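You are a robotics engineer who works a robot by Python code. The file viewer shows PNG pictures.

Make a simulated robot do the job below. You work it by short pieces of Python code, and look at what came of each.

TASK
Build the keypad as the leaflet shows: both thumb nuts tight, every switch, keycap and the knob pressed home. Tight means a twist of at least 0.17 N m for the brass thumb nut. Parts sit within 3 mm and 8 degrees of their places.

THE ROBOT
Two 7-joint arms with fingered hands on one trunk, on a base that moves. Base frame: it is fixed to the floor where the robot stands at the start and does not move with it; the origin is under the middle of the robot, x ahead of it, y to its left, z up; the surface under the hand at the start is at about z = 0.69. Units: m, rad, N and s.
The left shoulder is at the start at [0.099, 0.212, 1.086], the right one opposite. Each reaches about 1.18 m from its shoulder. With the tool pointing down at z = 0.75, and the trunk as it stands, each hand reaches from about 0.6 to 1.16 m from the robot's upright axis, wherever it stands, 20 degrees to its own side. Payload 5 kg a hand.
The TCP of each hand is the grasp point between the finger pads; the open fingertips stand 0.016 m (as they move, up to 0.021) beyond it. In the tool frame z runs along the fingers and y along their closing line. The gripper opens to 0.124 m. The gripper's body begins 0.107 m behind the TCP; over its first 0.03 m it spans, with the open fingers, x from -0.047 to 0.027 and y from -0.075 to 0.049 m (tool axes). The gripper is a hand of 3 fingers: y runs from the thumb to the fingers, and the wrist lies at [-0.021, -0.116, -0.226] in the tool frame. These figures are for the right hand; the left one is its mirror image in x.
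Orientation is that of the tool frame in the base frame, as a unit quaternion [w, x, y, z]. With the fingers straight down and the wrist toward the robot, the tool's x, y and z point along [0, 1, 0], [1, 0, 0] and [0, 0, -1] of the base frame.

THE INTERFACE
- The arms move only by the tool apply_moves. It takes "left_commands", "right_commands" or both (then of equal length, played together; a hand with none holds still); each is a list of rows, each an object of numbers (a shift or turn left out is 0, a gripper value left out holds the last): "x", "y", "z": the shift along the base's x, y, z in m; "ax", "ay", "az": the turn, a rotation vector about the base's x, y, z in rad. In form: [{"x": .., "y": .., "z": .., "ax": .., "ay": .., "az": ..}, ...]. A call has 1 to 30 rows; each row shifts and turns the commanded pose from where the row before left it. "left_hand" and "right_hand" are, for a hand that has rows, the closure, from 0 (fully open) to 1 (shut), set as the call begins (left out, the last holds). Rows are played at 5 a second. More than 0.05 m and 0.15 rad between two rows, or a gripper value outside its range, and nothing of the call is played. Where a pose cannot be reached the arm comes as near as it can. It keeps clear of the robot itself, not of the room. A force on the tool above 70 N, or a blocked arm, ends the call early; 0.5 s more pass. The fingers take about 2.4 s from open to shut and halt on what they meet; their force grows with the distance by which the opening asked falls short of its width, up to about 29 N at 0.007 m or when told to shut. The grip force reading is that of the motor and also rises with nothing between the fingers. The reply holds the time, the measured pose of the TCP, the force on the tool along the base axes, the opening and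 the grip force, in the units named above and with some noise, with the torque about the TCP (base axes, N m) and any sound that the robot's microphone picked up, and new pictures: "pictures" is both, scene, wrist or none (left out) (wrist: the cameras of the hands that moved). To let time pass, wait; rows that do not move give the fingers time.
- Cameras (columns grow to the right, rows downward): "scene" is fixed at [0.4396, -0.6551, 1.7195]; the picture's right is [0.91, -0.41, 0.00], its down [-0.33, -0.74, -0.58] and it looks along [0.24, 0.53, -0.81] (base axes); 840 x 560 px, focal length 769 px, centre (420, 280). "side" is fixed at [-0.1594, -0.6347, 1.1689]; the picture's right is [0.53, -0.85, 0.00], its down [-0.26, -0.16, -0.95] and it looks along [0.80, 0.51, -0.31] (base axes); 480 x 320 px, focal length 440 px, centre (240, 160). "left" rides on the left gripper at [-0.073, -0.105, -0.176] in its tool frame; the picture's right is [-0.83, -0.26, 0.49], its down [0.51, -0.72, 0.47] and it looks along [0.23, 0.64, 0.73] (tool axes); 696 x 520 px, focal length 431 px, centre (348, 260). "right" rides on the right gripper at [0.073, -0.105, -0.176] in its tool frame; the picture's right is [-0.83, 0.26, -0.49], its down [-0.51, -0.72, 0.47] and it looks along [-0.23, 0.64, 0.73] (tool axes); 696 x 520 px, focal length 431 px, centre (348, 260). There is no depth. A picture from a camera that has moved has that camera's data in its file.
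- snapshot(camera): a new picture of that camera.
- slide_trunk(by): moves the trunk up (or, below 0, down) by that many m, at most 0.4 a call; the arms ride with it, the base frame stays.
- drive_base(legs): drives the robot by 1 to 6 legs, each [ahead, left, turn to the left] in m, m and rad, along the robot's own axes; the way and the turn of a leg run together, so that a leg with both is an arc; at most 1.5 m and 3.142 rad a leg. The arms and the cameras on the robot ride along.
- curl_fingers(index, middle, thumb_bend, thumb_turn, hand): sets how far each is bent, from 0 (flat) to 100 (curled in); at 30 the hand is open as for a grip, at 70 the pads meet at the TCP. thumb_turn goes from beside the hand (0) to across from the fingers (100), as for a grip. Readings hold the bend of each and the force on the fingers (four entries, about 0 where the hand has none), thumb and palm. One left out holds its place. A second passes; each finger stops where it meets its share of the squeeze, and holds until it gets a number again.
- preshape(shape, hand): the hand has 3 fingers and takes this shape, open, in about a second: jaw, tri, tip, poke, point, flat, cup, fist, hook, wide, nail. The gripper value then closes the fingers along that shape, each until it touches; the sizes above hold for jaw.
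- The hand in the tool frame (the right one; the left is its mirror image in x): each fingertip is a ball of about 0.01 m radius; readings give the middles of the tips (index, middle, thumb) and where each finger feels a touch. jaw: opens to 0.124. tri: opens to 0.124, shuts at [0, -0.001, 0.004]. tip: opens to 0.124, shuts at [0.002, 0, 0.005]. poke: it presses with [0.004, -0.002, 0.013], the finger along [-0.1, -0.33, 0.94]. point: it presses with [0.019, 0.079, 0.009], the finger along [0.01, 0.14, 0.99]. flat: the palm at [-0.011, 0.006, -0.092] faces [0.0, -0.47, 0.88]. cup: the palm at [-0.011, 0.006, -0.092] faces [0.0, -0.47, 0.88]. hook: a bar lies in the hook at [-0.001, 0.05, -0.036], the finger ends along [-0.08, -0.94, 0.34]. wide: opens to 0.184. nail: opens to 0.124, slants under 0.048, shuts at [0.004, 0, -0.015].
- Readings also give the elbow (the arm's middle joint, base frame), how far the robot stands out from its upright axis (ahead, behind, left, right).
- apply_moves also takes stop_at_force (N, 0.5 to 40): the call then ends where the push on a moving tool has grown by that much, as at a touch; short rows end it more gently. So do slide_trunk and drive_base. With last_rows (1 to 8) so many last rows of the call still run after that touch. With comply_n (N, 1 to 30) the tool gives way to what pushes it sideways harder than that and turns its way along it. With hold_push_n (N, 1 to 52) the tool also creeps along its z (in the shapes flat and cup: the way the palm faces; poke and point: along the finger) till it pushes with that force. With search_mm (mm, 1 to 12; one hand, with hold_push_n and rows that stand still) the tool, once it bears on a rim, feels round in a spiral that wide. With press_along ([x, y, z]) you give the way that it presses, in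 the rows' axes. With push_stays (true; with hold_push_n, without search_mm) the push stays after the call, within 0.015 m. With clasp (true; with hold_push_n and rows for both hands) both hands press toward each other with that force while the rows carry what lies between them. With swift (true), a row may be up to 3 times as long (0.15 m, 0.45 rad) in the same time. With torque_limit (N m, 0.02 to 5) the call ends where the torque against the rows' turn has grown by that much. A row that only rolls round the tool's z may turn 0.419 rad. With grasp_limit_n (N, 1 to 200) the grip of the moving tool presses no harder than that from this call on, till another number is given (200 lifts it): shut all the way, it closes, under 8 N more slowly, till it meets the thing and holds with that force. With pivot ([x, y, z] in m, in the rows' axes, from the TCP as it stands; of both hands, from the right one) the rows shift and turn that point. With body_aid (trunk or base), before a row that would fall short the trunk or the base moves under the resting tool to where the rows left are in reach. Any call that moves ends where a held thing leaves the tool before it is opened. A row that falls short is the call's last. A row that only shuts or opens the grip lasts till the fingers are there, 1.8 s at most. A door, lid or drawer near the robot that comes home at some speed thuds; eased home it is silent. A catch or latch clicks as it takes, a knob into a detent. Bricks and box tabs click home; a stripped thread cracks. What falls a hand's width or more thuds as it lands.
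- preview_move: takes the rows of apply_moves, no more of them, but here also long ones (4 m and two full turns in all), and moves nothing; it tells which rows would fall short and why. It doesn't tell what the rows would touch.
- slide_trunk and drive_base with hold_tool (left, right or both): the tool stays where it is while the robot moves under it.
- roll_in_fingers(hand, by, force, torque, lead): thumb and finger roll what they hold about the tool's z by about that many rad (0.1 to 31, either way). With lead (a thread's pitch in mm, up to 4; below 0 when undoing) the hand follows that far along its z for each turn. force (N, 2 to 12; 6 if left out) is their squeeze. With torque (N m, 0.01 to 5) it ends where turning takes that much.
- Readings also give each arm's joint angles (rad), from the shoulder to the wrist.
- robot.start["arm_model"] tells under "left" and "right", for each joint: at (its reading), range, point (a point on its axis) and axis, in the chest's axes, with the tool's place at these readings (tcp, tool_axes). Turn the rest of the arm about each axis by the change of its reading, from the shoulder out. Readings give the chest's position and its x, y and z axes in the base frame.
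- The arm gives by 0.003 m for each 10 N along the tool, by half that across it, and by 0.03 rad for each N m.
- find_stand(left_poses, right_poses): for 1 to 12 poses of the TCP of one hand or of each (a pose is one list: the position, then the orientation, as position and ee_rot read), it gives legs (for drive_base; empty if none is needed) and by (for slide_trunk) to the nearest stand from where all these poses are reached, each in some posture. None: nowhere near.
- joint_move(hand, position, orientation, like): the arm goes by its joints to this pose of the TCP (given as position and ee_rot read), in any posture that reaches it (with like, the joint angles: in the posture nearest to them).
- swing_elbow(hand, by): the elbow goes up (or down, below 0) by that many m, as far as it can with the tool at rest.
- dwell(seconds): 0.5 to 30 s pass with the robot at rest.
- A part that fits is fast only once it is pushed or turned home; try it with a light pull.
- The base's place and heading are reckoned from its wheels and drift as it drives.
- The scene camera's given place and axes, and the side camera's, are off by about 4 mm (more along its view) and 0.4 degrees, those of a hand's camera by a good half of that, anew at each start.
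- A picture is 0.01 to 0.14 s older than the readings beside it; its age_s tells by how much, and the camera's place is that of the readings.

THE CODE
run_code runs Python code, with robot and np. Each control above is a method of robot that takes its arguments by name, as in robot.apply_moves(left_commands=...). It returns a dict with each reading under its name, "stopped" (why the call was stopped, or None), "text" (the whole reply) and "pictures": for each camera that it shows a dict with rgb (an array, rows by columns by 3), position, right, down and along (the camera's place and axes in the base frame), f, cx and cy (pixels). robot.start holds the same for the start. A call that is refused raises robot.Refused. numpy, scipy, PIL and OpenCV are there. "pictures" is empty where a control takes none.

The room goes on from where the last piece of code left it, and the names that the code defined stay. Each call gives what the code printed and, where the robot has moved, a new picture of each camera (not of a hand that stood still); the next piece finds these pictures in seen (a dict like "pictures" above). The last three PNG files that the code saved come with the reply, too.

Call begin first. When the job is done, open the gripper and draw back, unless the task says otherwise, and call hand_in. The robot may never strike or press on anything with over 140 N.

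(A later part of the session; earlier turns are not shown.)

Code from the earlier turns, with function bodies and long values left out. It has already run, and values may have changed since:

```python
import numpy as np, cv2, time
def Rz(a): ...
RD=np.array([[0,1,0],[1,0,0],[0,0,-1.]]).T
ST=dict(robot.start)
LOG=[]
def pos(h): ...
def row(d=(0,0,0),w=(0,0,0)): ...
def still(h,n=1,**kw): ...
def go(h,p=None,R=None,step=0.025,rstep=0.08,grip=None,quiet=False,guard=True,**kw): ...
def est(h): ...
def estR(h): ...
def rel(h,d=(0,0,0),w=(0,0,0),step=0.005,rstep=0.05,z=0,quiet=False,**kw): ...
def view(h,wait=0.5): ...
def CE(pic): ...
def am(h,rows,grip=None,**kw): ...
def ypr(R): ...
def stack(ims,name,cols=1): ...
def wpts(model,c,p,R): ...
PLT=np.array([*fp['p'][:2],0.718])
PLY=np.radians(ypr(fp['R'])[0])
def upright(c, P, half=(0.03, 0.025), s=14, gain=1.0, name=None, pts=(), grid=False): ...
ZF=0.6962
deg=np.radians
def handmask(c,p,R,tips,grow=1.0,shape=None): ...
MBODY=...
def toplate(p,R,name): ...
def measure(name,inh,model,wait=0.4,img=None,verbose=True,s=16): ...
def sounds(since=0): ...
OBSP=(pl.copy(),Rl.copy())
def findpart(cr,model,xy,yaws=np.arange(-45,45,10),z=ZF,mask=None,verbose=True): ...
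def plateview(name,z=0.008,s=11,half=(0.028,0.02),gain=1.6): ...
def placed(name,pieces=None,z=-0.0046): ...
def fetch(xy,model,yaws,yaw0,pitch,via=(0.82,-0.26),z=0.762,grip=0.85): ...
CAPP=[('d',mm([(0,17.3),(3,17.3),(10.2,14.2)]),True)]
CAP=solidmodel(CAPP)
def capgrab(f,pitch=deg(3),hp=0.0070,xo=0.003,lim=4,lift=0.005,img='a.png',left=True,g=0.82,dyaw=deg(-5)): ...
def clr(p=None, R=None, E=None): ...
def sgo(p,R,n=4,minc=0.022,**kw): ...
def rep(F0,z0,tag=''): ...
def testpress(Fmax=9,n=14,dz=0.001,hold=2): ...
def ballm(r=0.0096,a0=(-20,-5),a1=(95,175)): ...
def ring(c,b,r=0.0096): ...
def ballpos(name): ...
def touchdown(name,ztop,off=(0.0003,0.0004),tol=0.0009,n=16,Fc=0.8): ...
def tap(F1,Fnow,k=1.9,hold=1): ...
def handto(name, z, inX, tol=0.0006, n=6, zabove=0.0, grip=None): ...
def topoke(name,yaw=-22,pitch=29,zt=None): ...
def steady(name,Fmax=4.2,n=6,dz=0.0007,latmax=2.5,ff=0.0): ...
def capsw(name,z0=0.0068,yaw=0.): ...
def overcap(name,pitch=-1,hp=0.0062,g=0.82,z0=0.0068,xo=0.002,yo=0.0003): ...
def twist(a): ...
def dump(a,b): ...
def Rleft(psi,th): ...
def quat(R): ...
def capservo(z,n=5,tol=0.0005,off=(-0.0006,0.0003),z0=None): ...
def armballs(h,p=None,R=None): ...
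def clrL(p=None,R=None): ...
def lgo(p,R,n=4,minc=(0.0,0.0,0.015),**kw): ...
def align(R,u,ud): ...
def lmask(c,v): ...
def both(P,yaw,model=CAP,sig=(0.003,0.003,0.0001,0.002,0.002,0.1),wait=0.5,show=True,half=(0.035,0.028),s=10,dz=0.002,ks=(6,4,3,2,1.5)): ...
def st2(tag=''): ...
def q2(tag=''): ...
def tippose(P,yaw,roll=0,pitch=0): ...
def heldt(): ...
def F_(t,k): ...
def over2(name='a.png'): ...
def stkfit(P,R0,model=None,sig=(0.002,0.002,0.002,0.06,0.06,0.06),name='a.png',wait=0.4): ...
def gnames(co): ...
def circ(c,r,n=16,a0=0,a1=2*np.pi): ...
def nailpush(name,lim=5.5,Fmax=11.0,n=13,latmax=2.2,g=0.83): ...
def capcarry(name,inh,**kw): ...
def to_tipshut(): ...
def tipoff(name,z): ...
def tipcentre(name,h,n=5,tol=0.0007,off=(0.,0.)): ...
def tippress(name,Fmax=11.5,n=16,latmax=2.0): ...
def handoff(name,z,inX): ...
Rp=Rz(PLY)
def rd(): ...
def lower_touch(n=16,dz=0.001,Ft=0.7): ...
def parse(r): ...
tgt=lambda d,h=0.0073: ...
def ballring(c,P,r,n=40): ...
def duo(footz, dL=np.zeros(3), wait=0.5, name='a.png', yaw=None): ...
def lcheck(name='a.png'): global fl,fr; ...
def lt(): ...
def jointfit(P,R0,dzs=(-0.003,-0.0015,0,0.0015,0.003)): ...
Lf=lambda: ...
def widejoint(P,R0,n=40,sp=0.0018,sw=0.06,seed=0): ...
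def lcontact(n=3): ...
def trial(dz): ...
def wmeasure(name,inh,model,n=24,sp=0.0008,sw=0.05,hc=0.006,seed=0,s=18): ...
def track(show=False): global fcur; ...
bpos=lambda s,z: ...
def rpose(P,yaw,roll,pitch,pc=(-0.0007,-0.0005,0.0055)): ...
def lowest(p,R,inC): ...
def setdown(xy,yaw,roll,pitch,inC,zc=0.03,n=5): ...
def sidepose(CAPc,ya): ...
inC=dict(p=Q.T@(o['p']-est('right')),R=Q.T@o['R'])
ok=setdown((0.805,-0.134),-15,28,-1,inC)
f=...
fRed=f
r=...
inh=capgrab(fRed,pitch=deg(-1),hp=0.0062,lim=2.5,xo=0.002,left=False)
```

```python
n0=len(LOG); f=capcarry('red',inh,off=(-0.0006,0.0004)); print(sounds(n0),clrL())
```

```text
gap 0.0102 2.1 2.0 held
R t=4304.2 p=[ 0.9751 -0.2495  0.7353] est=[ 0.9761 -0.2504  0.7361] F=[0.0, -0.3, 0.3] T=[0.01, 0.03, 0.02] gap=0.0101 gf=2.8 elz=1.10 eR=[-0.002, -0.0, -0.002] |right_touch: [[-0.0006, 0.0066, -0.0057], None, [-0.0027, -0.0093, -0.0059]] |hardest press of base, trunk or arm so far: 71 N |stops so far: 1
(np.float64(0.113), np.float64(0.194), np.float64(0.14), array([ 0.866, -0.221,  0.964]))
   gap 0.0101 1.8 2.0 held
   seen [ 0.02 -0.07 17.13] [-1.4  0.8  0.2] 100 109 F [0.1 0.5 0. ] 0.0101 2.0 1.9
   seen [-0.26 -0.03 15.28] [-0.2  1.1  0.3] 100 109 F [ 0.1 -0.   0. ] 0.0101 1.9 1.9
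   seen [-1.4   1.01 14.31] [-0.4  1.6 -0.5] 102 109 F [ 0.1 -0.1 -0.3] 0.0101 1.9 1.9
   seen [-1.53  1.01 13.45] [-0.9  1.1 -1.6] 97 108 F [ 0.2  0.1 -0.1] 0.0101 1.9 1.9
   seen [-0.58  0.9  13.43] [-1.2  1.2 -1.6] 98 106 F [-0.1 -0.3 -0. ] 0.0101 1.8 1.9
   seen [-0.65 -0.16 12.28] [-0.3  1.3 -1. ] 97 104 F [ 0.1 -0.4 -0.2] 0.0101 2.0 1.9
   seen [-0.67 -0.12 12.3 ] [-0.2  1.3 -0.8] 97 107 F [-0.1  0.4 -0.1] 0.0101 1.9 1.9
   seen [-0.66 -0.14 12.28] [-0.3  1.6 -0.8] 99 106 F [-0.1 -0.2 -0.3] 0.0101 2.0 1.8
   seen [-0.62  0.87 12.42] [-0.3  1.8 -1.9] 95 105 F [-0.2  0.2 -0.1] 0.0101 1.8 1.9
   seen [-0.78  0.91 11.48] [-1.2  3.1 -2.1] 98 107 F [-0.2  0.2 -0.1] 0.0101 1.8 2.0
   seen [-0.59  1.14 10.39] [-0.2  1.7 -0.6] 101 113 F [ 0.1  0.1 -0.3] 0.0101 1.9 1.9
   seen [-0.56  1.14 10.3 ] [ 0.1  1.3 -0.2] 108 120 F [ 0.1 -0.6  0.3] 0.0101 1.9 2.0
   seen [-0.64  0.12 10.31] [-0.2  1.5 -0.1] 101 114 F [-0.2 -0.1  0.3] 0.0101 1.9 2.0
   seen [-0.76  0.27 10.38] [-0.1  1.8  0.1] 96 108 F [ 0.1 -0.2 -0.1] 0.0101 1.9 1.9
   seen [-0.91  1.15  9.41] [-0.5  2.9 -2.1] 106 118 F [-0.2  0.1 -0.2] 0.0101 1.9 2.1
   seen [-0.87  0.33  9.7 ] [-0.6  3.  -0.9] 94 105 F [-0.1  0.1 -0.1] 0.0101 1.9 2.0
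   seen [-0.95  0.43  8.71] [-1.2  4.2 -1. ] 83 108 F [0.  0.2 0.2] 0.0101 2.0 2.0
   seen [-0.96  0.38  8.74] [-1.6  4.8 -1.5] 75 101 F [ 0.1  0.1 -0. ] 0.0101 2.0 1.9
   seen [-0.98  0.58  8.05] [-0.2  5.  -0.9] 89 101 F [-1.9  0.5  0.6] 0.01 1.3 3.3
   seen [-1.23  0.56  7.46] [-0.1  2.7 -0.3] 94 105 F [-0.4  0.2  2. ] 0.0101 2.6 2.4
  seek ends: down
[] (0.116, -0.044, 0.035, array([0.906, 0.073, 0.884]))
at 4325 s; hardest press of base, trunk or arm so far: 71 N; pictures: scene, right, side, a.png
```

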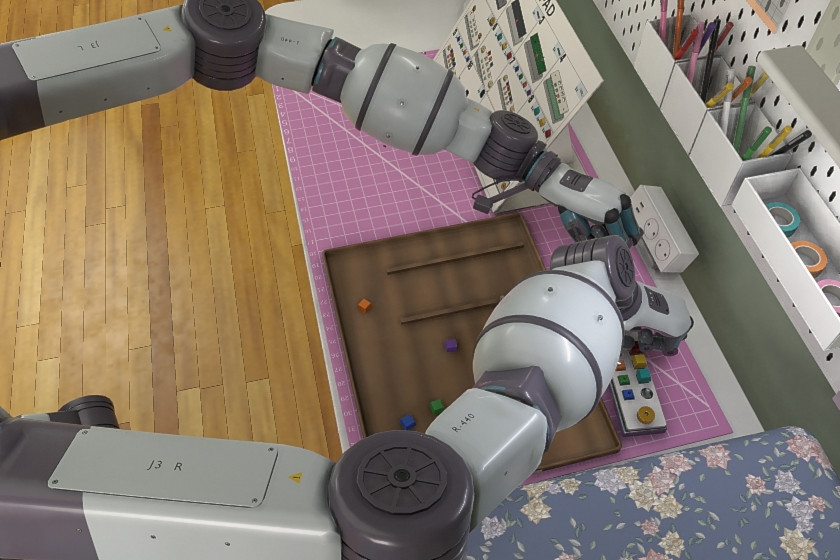

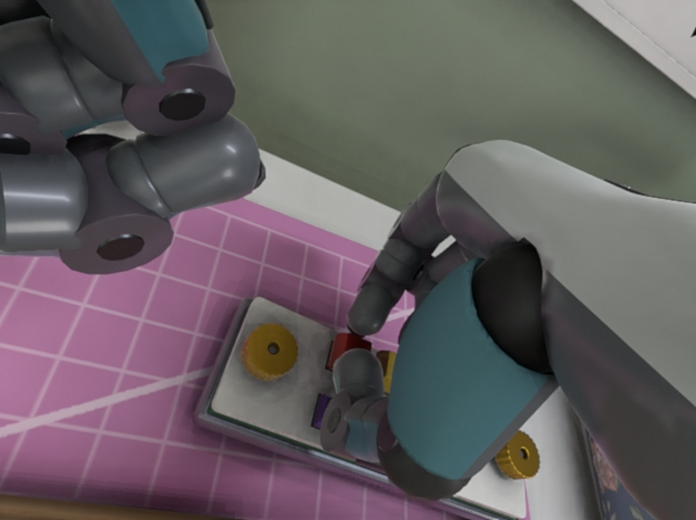

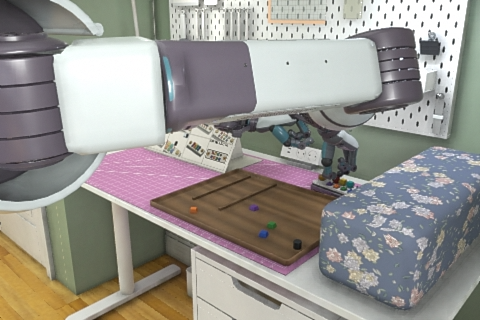

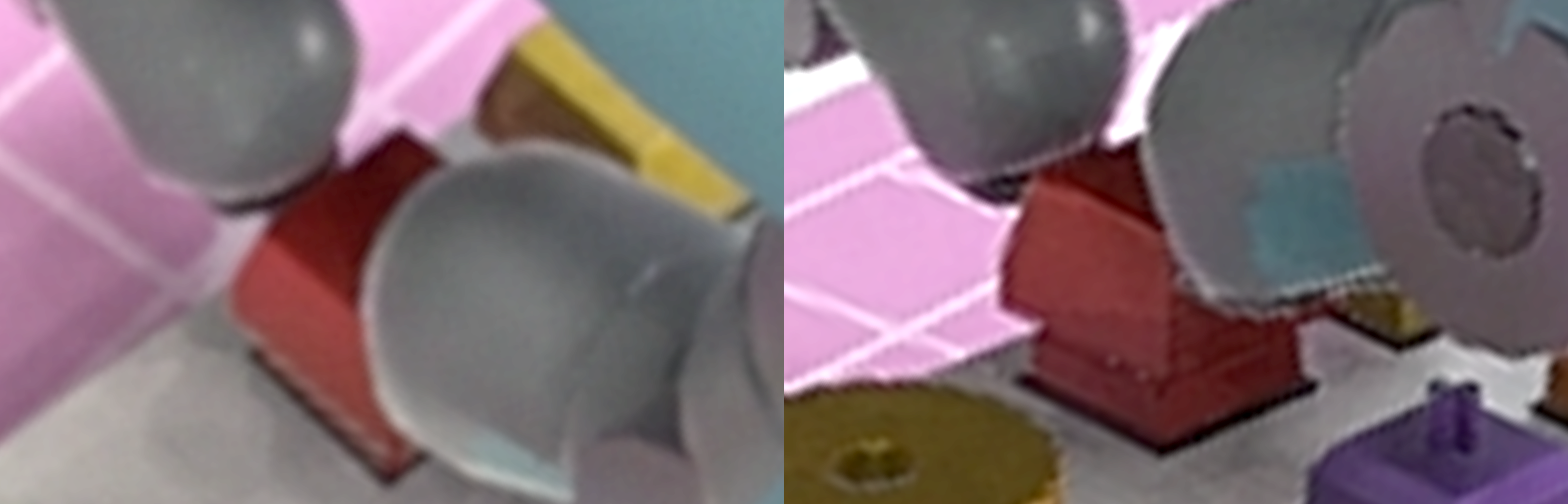

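```python
import inspect
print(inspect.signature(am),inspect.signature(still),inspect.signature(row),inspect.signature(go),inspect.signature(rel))
def nailpush2(name,lim=5.5,Fmax=11.5,n=14,latmax=2.2,g=0.83):
    n0=len(LOG); Rp=Rz(PLY); why='steps'
    def rd():
        F=np.array(ST['right_mean force']); print('   F',np.round(Rp.T@F,1),ST['right_finger forces'][0],ST['right_finger forces'][4],'z %.1f'%((pos('right')[2]-PLT[2])*1000),[s[1] for s in sounds(n0)]); return F
    if lim: still('right',4,grip=1.0,grasp_limit_n=lim)
    else: still('right',3)
    F=rd()
    for i in range(n):
        if sounds(n0): why='sound'; break
        if np.linalg.norm(F[:2])>latmax: why='side'; break
        if F[2]>Fmax: why='force'; break
        if min(ST['right_finger forces'][0],ST['right_finger forces'][4])<0.8: why='grip'; break
        lat=np.clip(F[:2]*0.0004*(np.abs(F[:2])>0.7),-0.0007,0.0007)
        r=am('right',[row((*lat,-0.001 if np.linalg.norm(F[:2])<1.4 else 0)),row(),row(),row()]); F=rd()
        if r['stopped']: why='stopped'; break
    if sounds(n0): why='sound'
    if why=='sound':
        am('right',[row((0,0,0.002)),row((0,0,0.002)),row((0,0,0.002)),row((0,0,0.002)),row(),row(),row()],grip=g); rd()
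    print('  push ends:',why,sounds(n0)); return why
why=nailpush2('red')
stack(plateview('red',0.010,14,(0.028,0.018)),'a.png',2)
```

```text
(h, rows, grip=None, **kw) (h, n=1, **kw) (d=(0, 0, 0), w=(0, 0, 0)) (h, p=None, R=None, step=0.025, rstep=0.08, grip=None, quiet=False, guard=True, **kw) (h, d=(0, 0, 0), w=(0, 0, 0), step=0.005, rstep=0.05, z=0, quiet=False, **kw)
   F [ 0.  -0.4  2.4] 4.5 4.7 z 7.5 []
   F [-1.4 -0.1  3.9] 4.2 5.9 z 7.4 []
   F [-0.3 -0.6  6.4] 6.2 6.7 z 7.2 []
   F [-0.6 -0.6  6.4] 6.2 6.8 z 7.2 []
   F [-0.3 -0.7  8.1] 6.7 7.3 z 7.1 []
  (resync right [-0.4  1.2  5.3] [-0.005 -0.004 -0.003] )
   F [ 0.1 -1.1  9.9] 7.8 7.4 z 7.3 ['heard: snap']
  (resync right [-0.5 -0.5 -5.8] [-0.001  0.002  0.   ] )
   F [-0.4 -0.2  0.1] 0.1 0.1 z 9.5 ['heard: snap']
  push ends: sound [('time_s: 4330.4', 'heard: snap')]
at 4332 s; hardest press of base, trunk or arm so far: 71 N; pictures: scene, right, side, a.png
```

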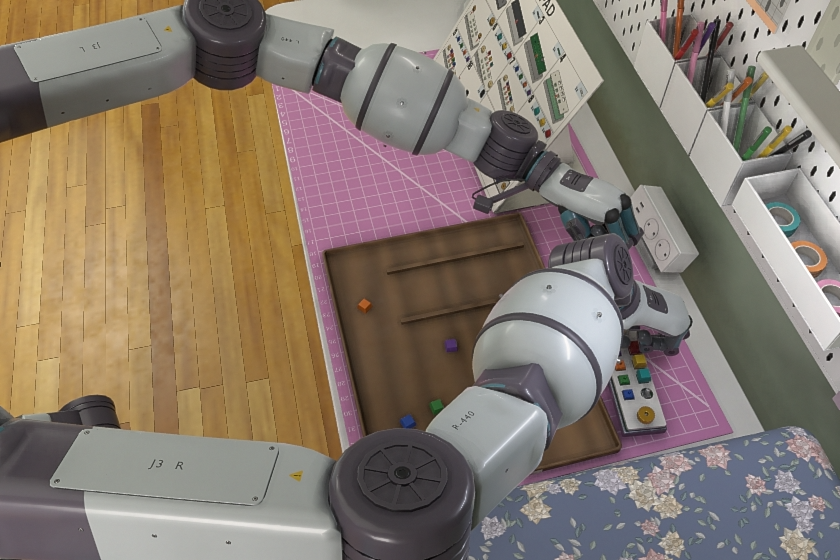

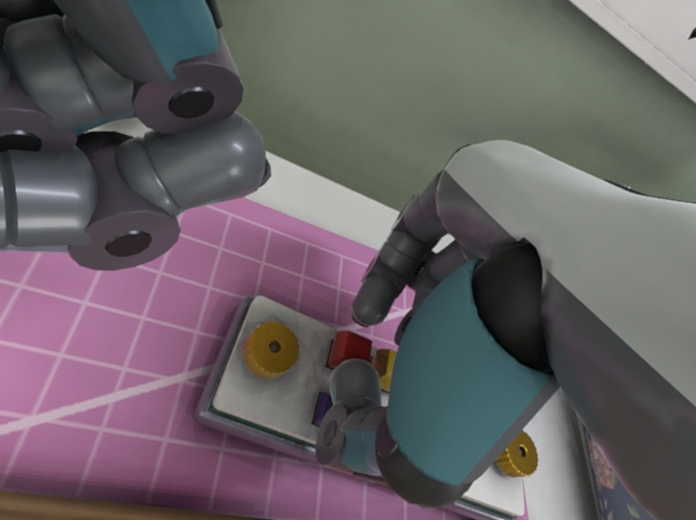

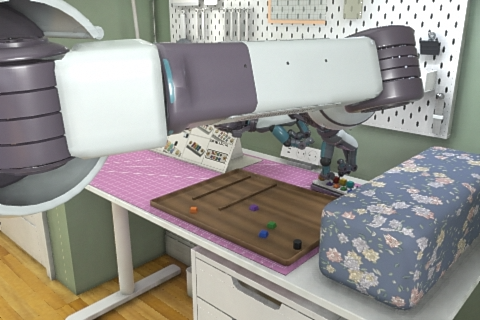

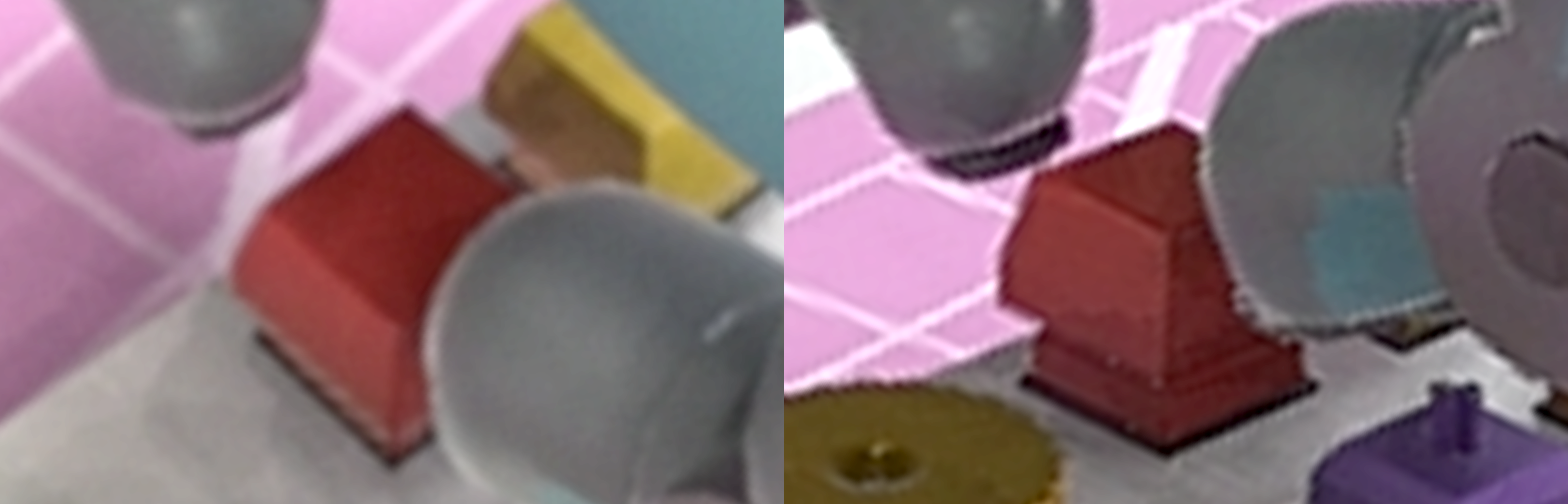

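```python
n0=len(LOG)
rel('right',(0,0,0.03),step=0.005,quiet=True); placed('red',CAPP,0.0068); print(sounds(n0))
im0=plateview('red',0.010,10,(0.04,0.026))
stack(im0,'a.png',2)
```

```text
[]
at 4333 s; hardest press of base, trunk or arm so far: 71 N; pictures: scene, right, side, a.png
```

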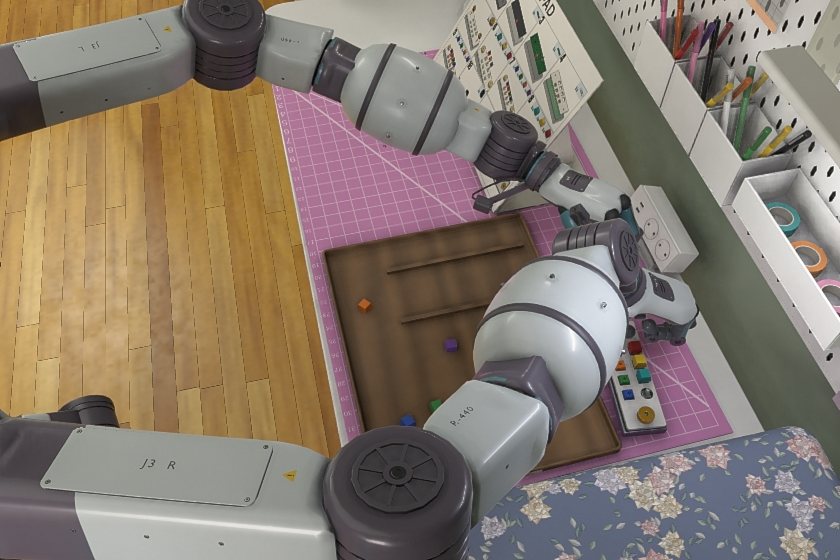

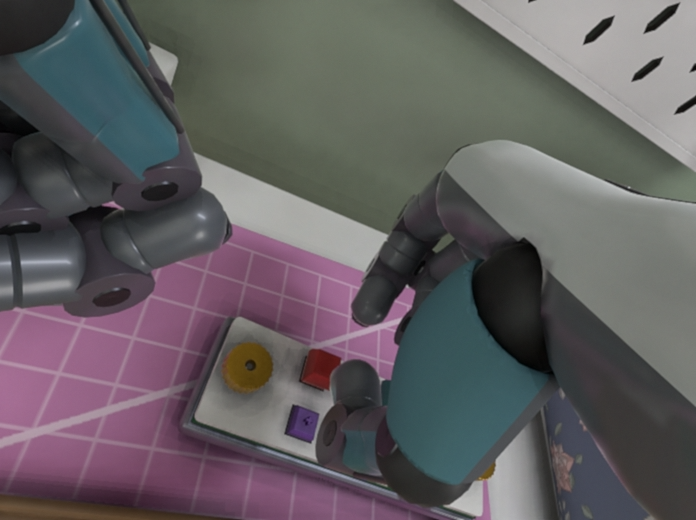

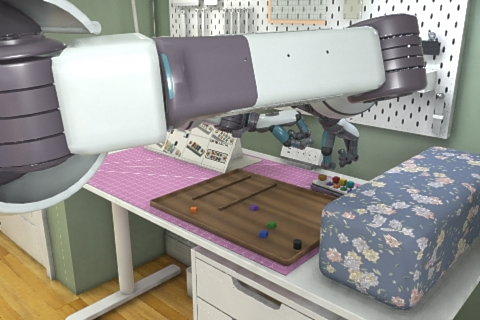

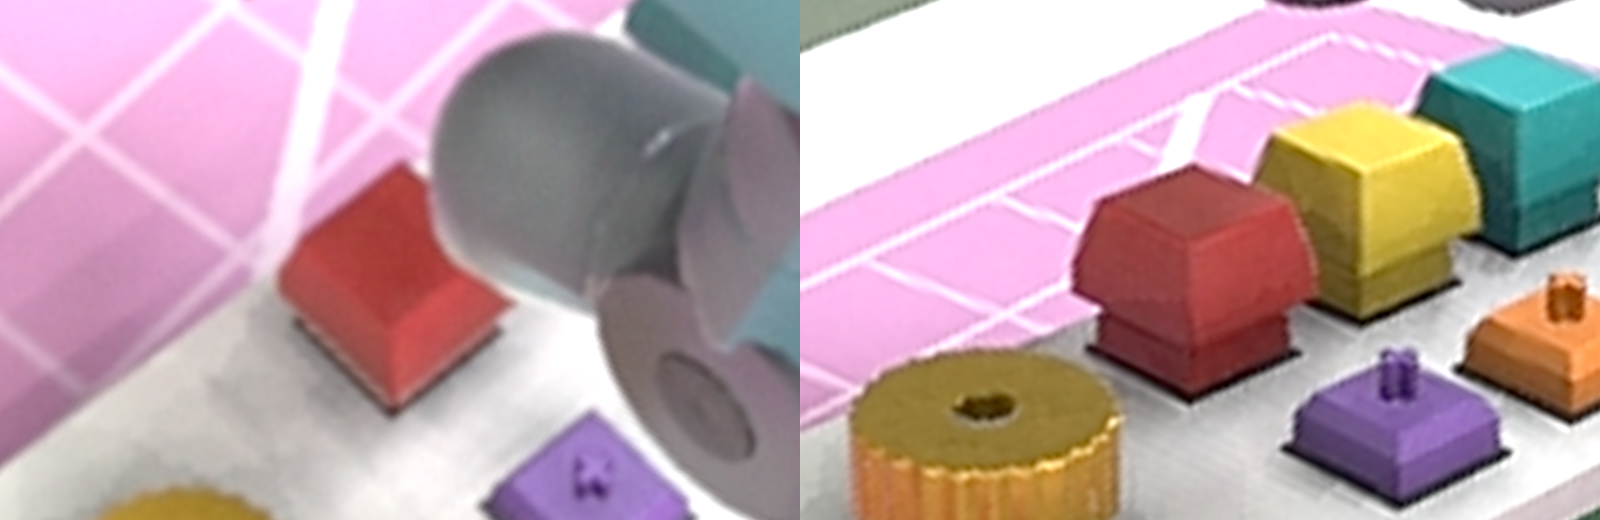

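```python
n0=len(LOG)
f=fetch((0.7332,-0.1188),CAP,[-26,-16,-6],deg(-20),deg(13),grip=0.82); print(clr(),clrL())
inh=capgrab(f,pitch=deg(13),hp=0.0066,lim=2.5,xo=0.002,left=False); print(sounds(n0),ST['right_fingertips'])
```

```text
R t=4339.1 p=[ 0.7341 -0.1258  0.7635] est=[ 0.7337 -0.1249  0.763 ] F=[-0.4, -0.4, 0.3] T=[0.01, 0.02, -0.03] gap=0.0216 gf=0.2 elz=1.10
  part [ 0.7333 -0.1182  0.6962] yaw -16.2 inl 98 98
(np.float64(0.125), np.float64(0.187), np.float64(0.452), array([ 0.572, -0.089,  0.957])) (0.116, -0.044, 0.118, array([0.906, 0.073, 0.884]))
  part [ 0.7332 -0.1198  0.6962] yaw -15.7 inl 55 55
  part [ 0.7338 -0.1201  0.6962] yaw -15.8 inl 56 61
R t=4345.2 p=[ 0.7359 -0.1222  0.6978] est=[ 0.7351 -0.1225  0.6976] F=[0.6, 0.4, 0.6] T=[0.04, -0.01, 0.02] gap=0.0228 gf=0.0 elz=1.07
R t=4349.2 p=[ 0.7358 -0.1222  0.6982] est=[ 0.7353 -0.1225  0.6977] F=[1.5, -0.4, 0.8] T=[0.0, -0.03, -0.02] gap=0.0084 gf=2.1 elz=1.07 |left_mean force: [-0.14, -0.24, 0.05] |right_mean force: [0.06, 0.08, 0.92] |right_touch: [[0.0002, 0.0076, -0.0049], None, [-0.0015, -0.0079, -0.0049]] |hardest press of base, trunk or arm so far: 71 N |stops so far: 1
  tips [[0.0041, 0.0141, -0.0146], [-0.0134, -0.0046, -0.0623], [0.0017, -0.0178, -0.0158]] forces [3.2, 0.1, 0.1, 0.0, 2.8, 0.1] gap 0.0084 gf 2.1
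  tips [[0.0041, 0.0141, -0.0146], [-0.0134, -0.0046, -0.0623], [0.0017, -0.0178, -0.0158]] forces [2.4, 0.1, 0.1, 0.1, 2.4, 0.0] gap 0.0081 gf 2.2
  in hand [-2.6  3.  -0.9] yaw 3.9 tilt [-0.1  0.7] inl 55 60
[] [[0.0041, 0.0141, -0.0146], [-0.0134, -0.0046, -0.0623], [0.0017, -0.0178, -0.0158]]
at 4351 s; hardest press of base, trunk or arm so far: 71 N; pictures: scene, right, side, a.png
```

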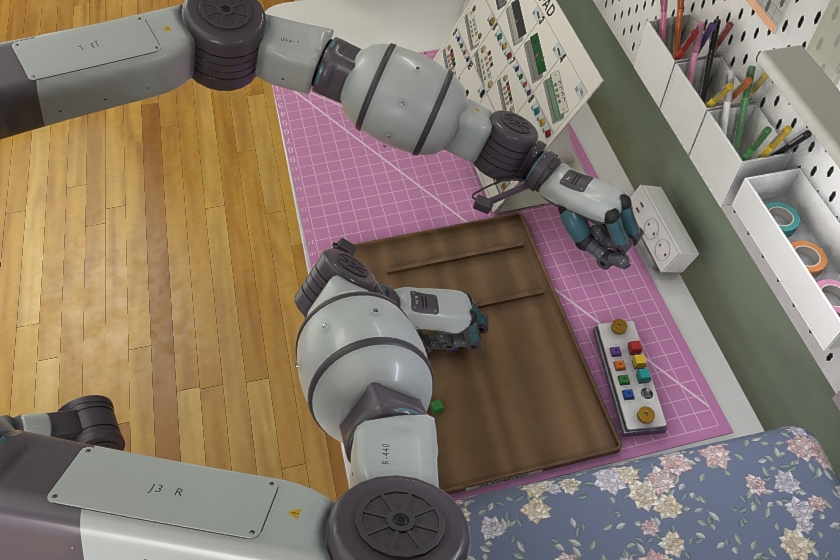

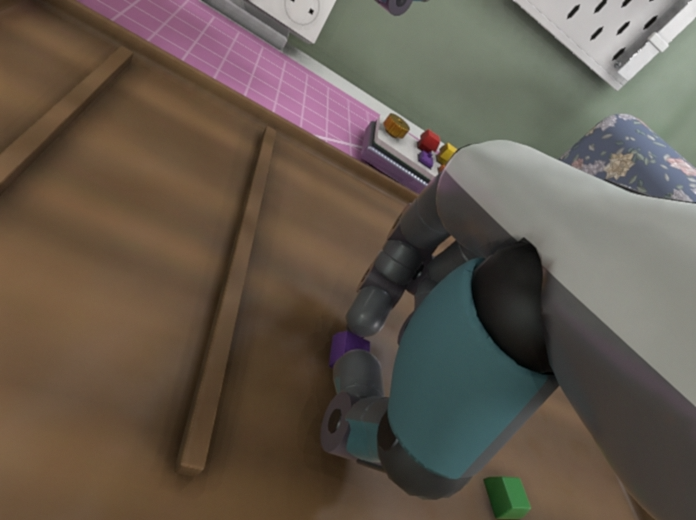

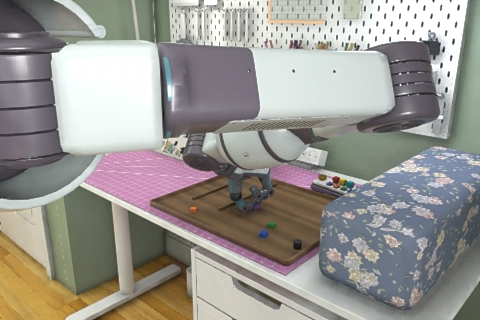

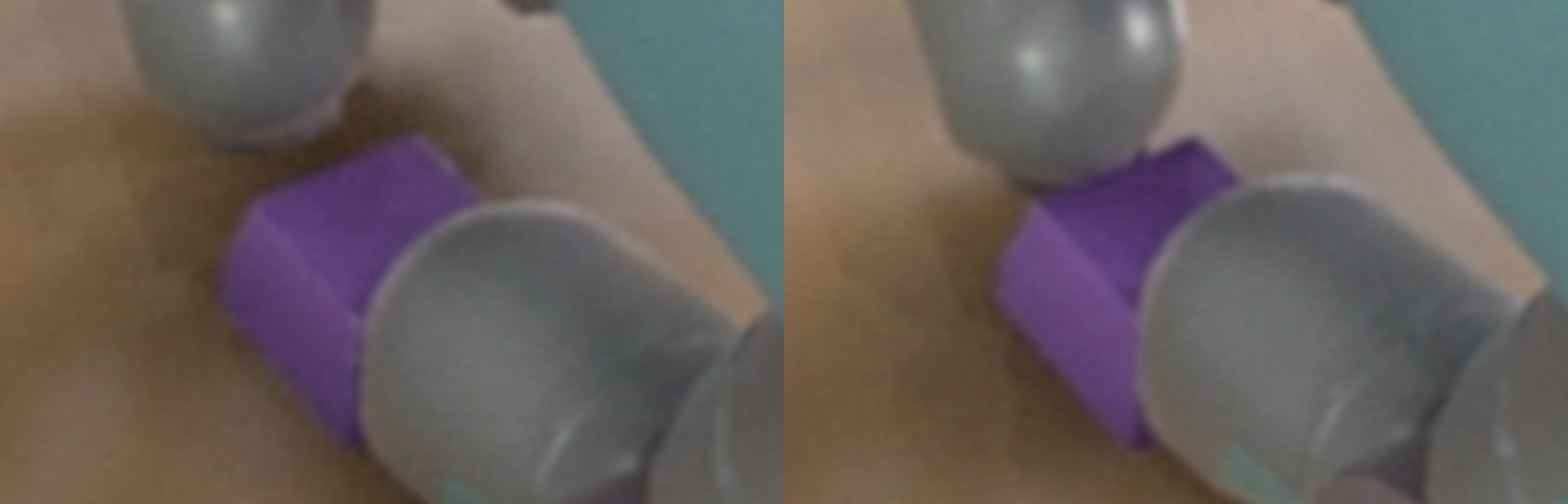

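```python
n0=len(LOG)
f=capcarry('purple',inh,off=(-0.0006,0.0004),zin=0.0099,zt=0.0100); print(sounds(n0),clrL(),(pos('right')-PLT)@Rz(PLY)*1000)
```

```text
gap 0.0081 2.4 2.2 held
R t=4359.9 p=[ 0.9484 -0.2436  0.7349] est=[ 0.9499 -0.2433  0.7363] F=[-0.2, -1.0, 0.0] T=[-0.02, -0.03, 0.0] gap=0.0081 gf=2.2 elz=1.08 eR=[0.001, 0.001, -0.001] |right_touch: [[-0.0008, 0.0064, -0.0048], None, [-0.0017, -0.0085, -0.0049]] |hardest press of base, trunk or arm so far: 71 N |stops so far: 1
(np.float64(0.086), np.float64(0.161), np.float64(0.222), array([ 0.79 , -0.201,  0.931]))
   gap 0.0081 2.4 2.2 held
   seen [ 0.57 -1.38 15.68] [ 1.1 -3.8  0.5] 113 127 F [-0.1  0.1 -0.2] 0.0081 2.4 2.2
   seen [-0.31 -0.22 14.79] [ 2.1 -5.8  1.1] 117 128 F [-0.3  0.2 -0.1] 0.0081 2.5 2.2
   seen [ 0.02 -0.2  12.86] [ 1.3 -6.4  1.2] 110 127 F [ 0.3  0.1 -0.1] 0.0081 2.4 2.2
   seen [-0.42  0.72 12.97] [ 0.5 -7.   1. ] 112 128 F [ 0.   0.1 -0.1] 0.0081 2.4 2.3
   seen [-0.35  0.74 11.86] [ 1.  -7.5  1.5] 115 128 F [-0.3 -0.3  0.1] 0.0081 2.4 2.2
   seen [-0.4   0.78 10.95] [ 1.4 -8.   1.4] 108 129 F [-0.2 -0.1  0.2] 0.0081 2.3 2.3
   seen [-0.47  0.89 11.07] [ 1.1 -7.6  1.7] 111 129 F [ 0.2 -0.1  0. ] 0.0081 2.4 2.2
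   seen [-0.49  0.05 10.06] [ 0.8 -7.5  3.4] 109 127 F [-0.2 -0.2  0.3] 0.0081 2.4 2.2
   seen [-1.24  1.    9.84] [ 0.5 -7.4  3.2] 103 128 F [ 0.9 -0.2  1.8] 0.0081 3.7 2.0
  seek ends: down
[] (0.116, -0.044, 0.063, array([0.906, 0.073, 0.884])) [-15.5639  34.3114  11.9   ]
at 4369 s; hardest press of base, trunk or arm so far: 71 N; pictures: scene, right, side, a.png
```

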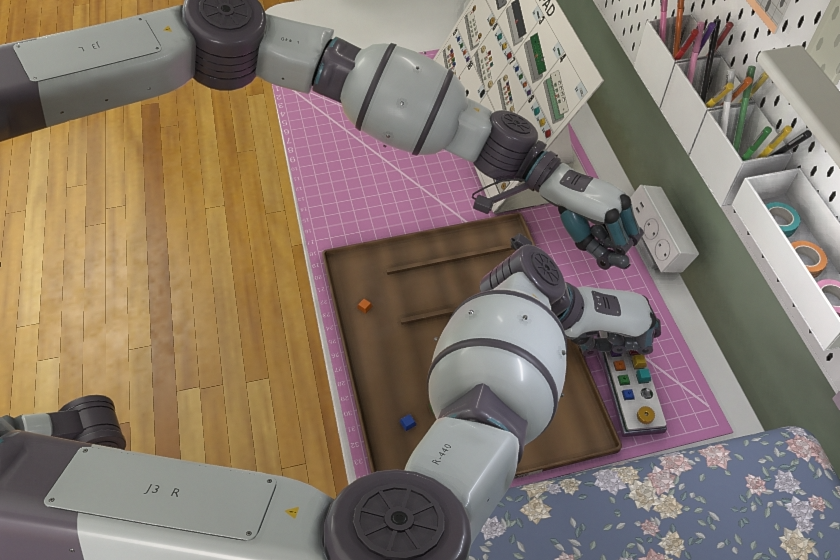

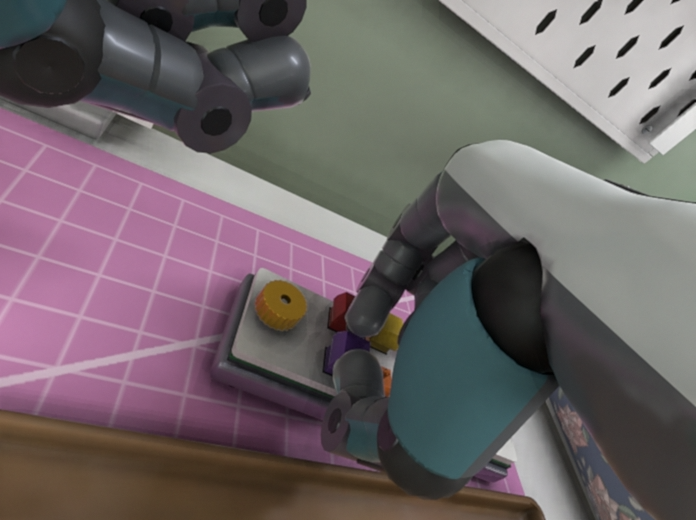

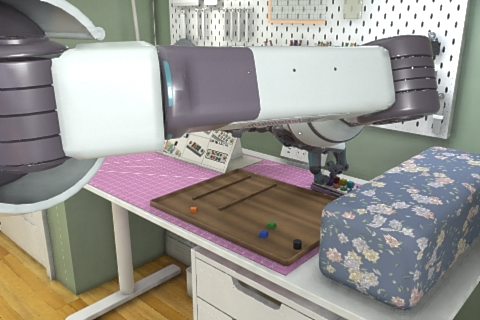

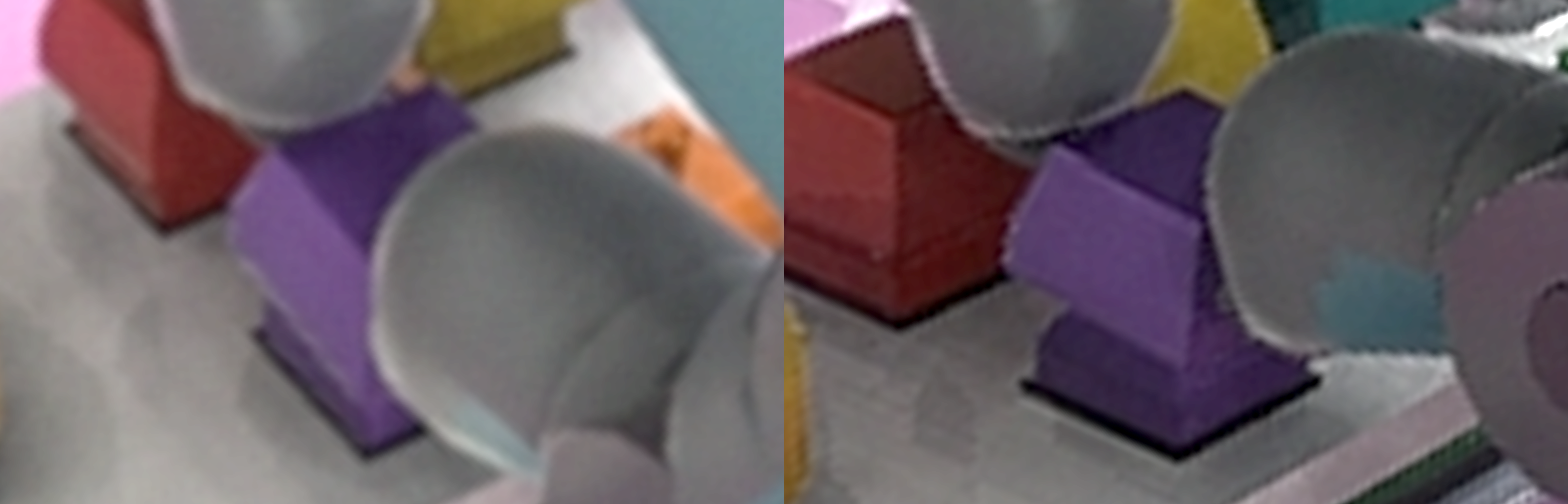

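```python
def capstate(name,inh,model=None):
    f=measure(name,inh,model or CAP,wait=0.6,verbose=False); F=np.array(ST['right_mean force']); Q=f['Rt']@RD.T
    if f['inl']>0.55*f['n']: inh['p']=0.5*inh['p']+0.5*Q.T@(f['p']-f['pt']); inh['R']=Q.T@f['R']
    T=np.array(ST['right_fingertips'])[0]; b=Rz(PLY).T@(f['pt']+f['Rt']@T-PLT)*1000
    f['F']=Rz(PLY).T@F; f['clear']=np.hypot(6.9-b[0],b[2]-17.1)-9.5
    print('   seen',*toplate(f['p'],f['R'],name),f['inl'],f['n'],'F',np.round(f['F'],1),ST['right_finger_gap'],ST['right_finger forces'][0],ST['right_finger forces'][4],'hand pitch %.1f'%-ypr(Q)[1],'ball',np.round(b,1),'clear %.1f'%f['clear'])
    return f
def capturn(f,a,d=(0,0,0)):
    w=Rz(PLY)@np.array([0,deg(a),0]); return am('right',[row(np.cross(w,f['pt']-f['p'])+Rz(PLY)@np.array(d),w)])
n0=len(LOG)
f=capstate('purple',inh)
for i in range(2):
    capturn(f,2.2,(0.0002,-0.0001,0.0002)); f=capstate('purple',inh)
    if np.abs(f['F']).max()>2.2: break
print(sounds(n0)); stack(plateview('purple',0.010,14,(0.028,0.018)),'a.png',2)
```

```text
seen [-1.24  1.02  9.84] [ 1.  -8.   3.1] 107 128 F [ 1.1 -0.2  1.8] 0.0081 3.8 2.0 hand pitch 13.4 ball [-2.1 35.8 28. ] clear 4.6
   seen [-0.7   0.94  9.38] [-0.4 -8.1  4.4] 107 129 F [-0.  -0.1  0.1] 0.0081 2.2 2.1 hand pitch 11.0 ball [-1.7 36.2 27.5] clear 4.0
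   seen [-0.26  0.8  10.12] [-0.6 -7.4  4.8] 107 127 F [-0.  -0.2 -0.1] 0.0081 2.0 2.1 hand pitch 9.0 ball [-0.8 36.1 27.9] clear 3.8
[]
at 4372 s; hardest press of base, trunk or arm so far: 71 N; pictures: scene, right, side, a.png
```

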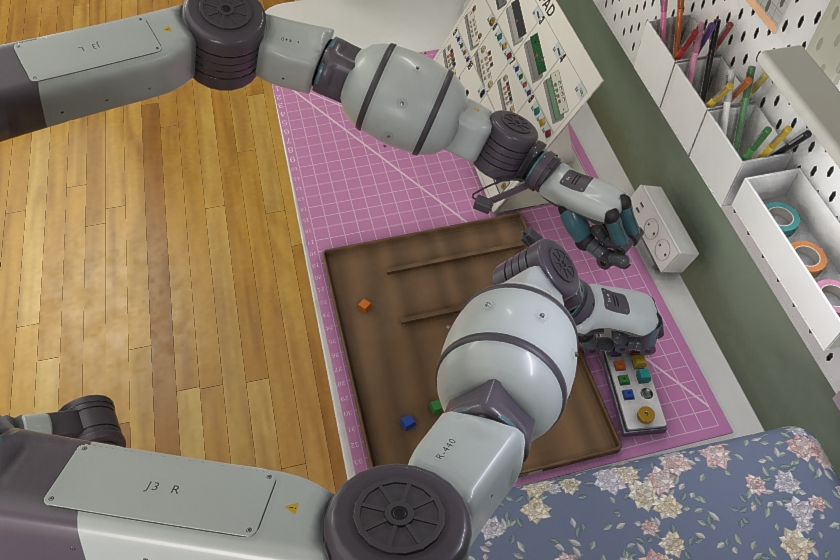

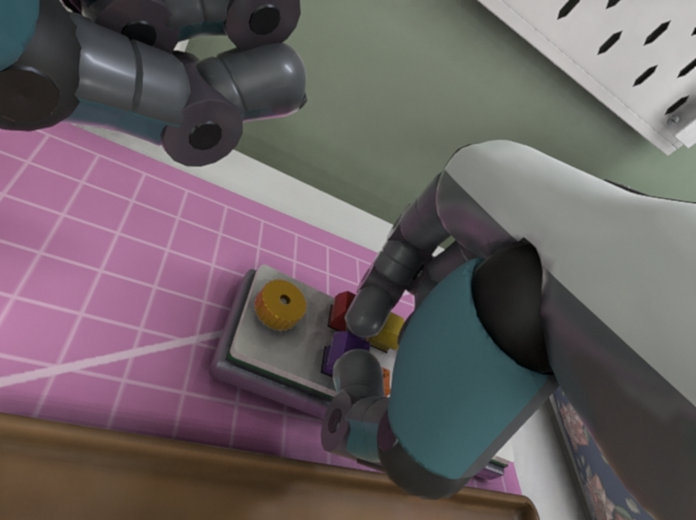

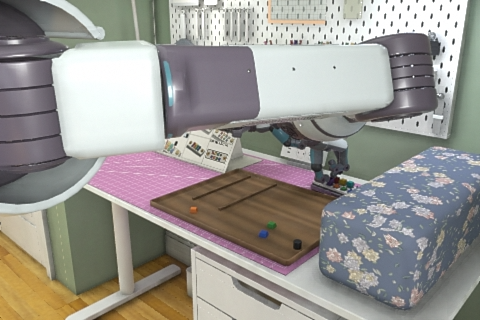

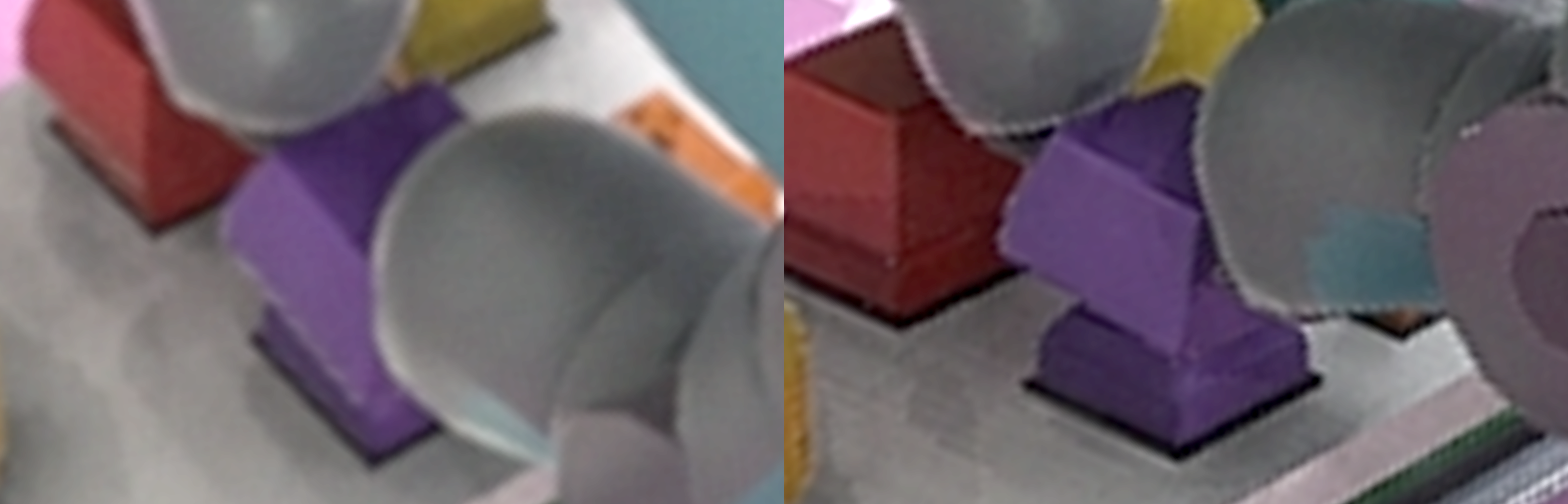

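```python
def capturn(f,a,d=(0,0,0),roll=0,yaw=0):
    w=Rz(PLY)@np.array([deg(roll),deg(a),deg(yaw)]); return am('right',[row(np.cross(w,f['pt']-f['p'])+Rz(PLY)@np.array(d),w)])
n0=len(LOG)
capturn(f,1.5,(-0.0003,-0.0001,-0.0006),roll=-2); f=capstate('purple',inh)
for i in range(2):
    if np.abs(f['F']).max()>1.0 or f['clear']<1.5: break
    z=(f['p'][2]-PLT[2])
    if z<0.0088: break
    capturn(f,0.8,(0,0,-0.0007),roll=-1); f=capstate('purple',inh)
print(sounds(n0)); stack(plateview('purple',0.010,14,(0.028,0.018)),'a.png',2)
```

```text
seen [-0.96  0.03  9.96] [ 0.4 -6.6  3.3] 102 124 F [-0.  -0.   0.2] 0.0081 2.1 2.1 hand pitch 7.5 ball [-1.  35.8 27.4] clear 3.5
   seen [-0.53  0.94  8.84] [ 0.  -9.   3.4] 105 129 F [ 1.2 -0.3  1.6] 0.0081 3.2 1.7 hand pitch 7.0 ball [-1.2 38.  25.6] clear 2.2
[]
at 4374 s; hardest press of base, trunk or arm so far: 71 N; pictures: scene, right, side, a.png
```

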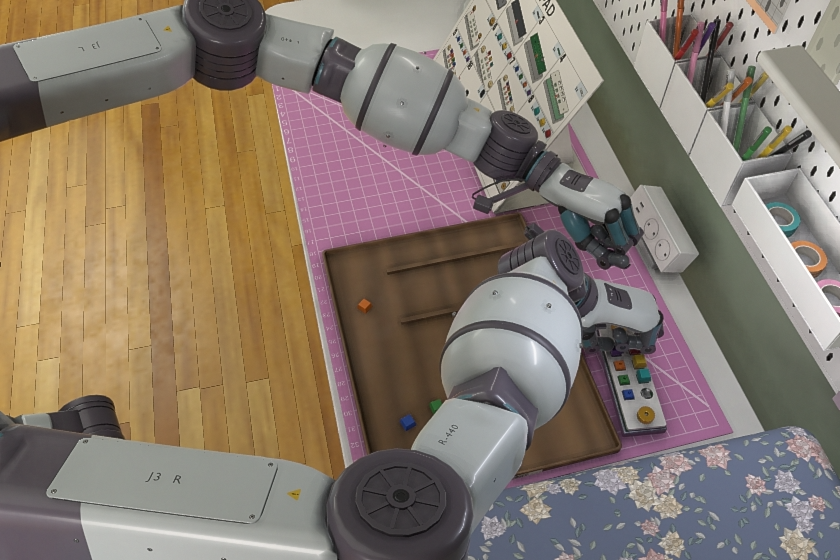

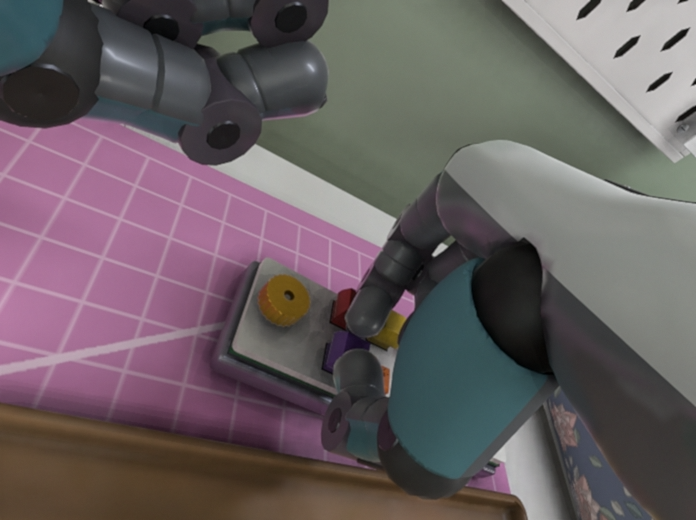

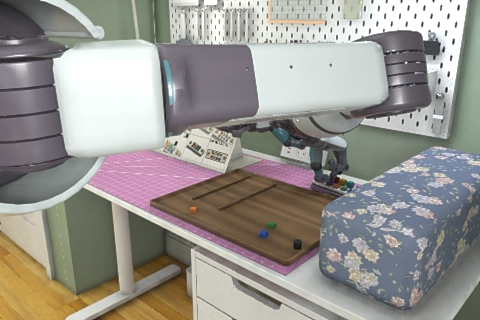

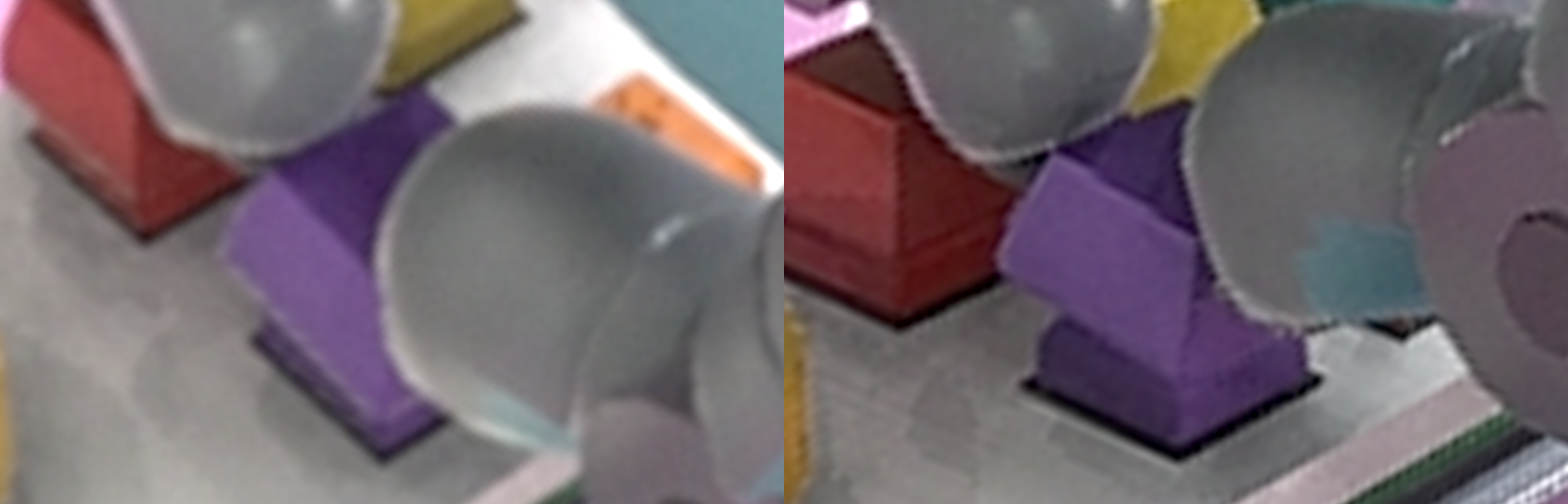

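```python
n0=len(LOG)
for i in range(3):
    capturn(f,0,(0.0007,-0.0003 if i==0 else 0,0.0001)); f=capstate('purple',inh)
    if f['F'][0]<-0.3 or f['clear']<1.4 or ypr(f['R'])[1]>-4: break
print(sounds(n0)); stack(plateview('purple',0.010,14,(0.028,0.018)),'a.png',2)
```

```text
seen [0.21 0.33 7.82] [-0.2 -8.   4.9] 107 129 F [-0.1  0.7  0.5] 0.0081 2.3 2.3 hand pitch 7.0 ball [-0.4 37.2 24.5] clear 0.8
[]
at 4376 s; hardest press of base, trunk or arm so far: 71 N; pictures: scene, side, a.png
```

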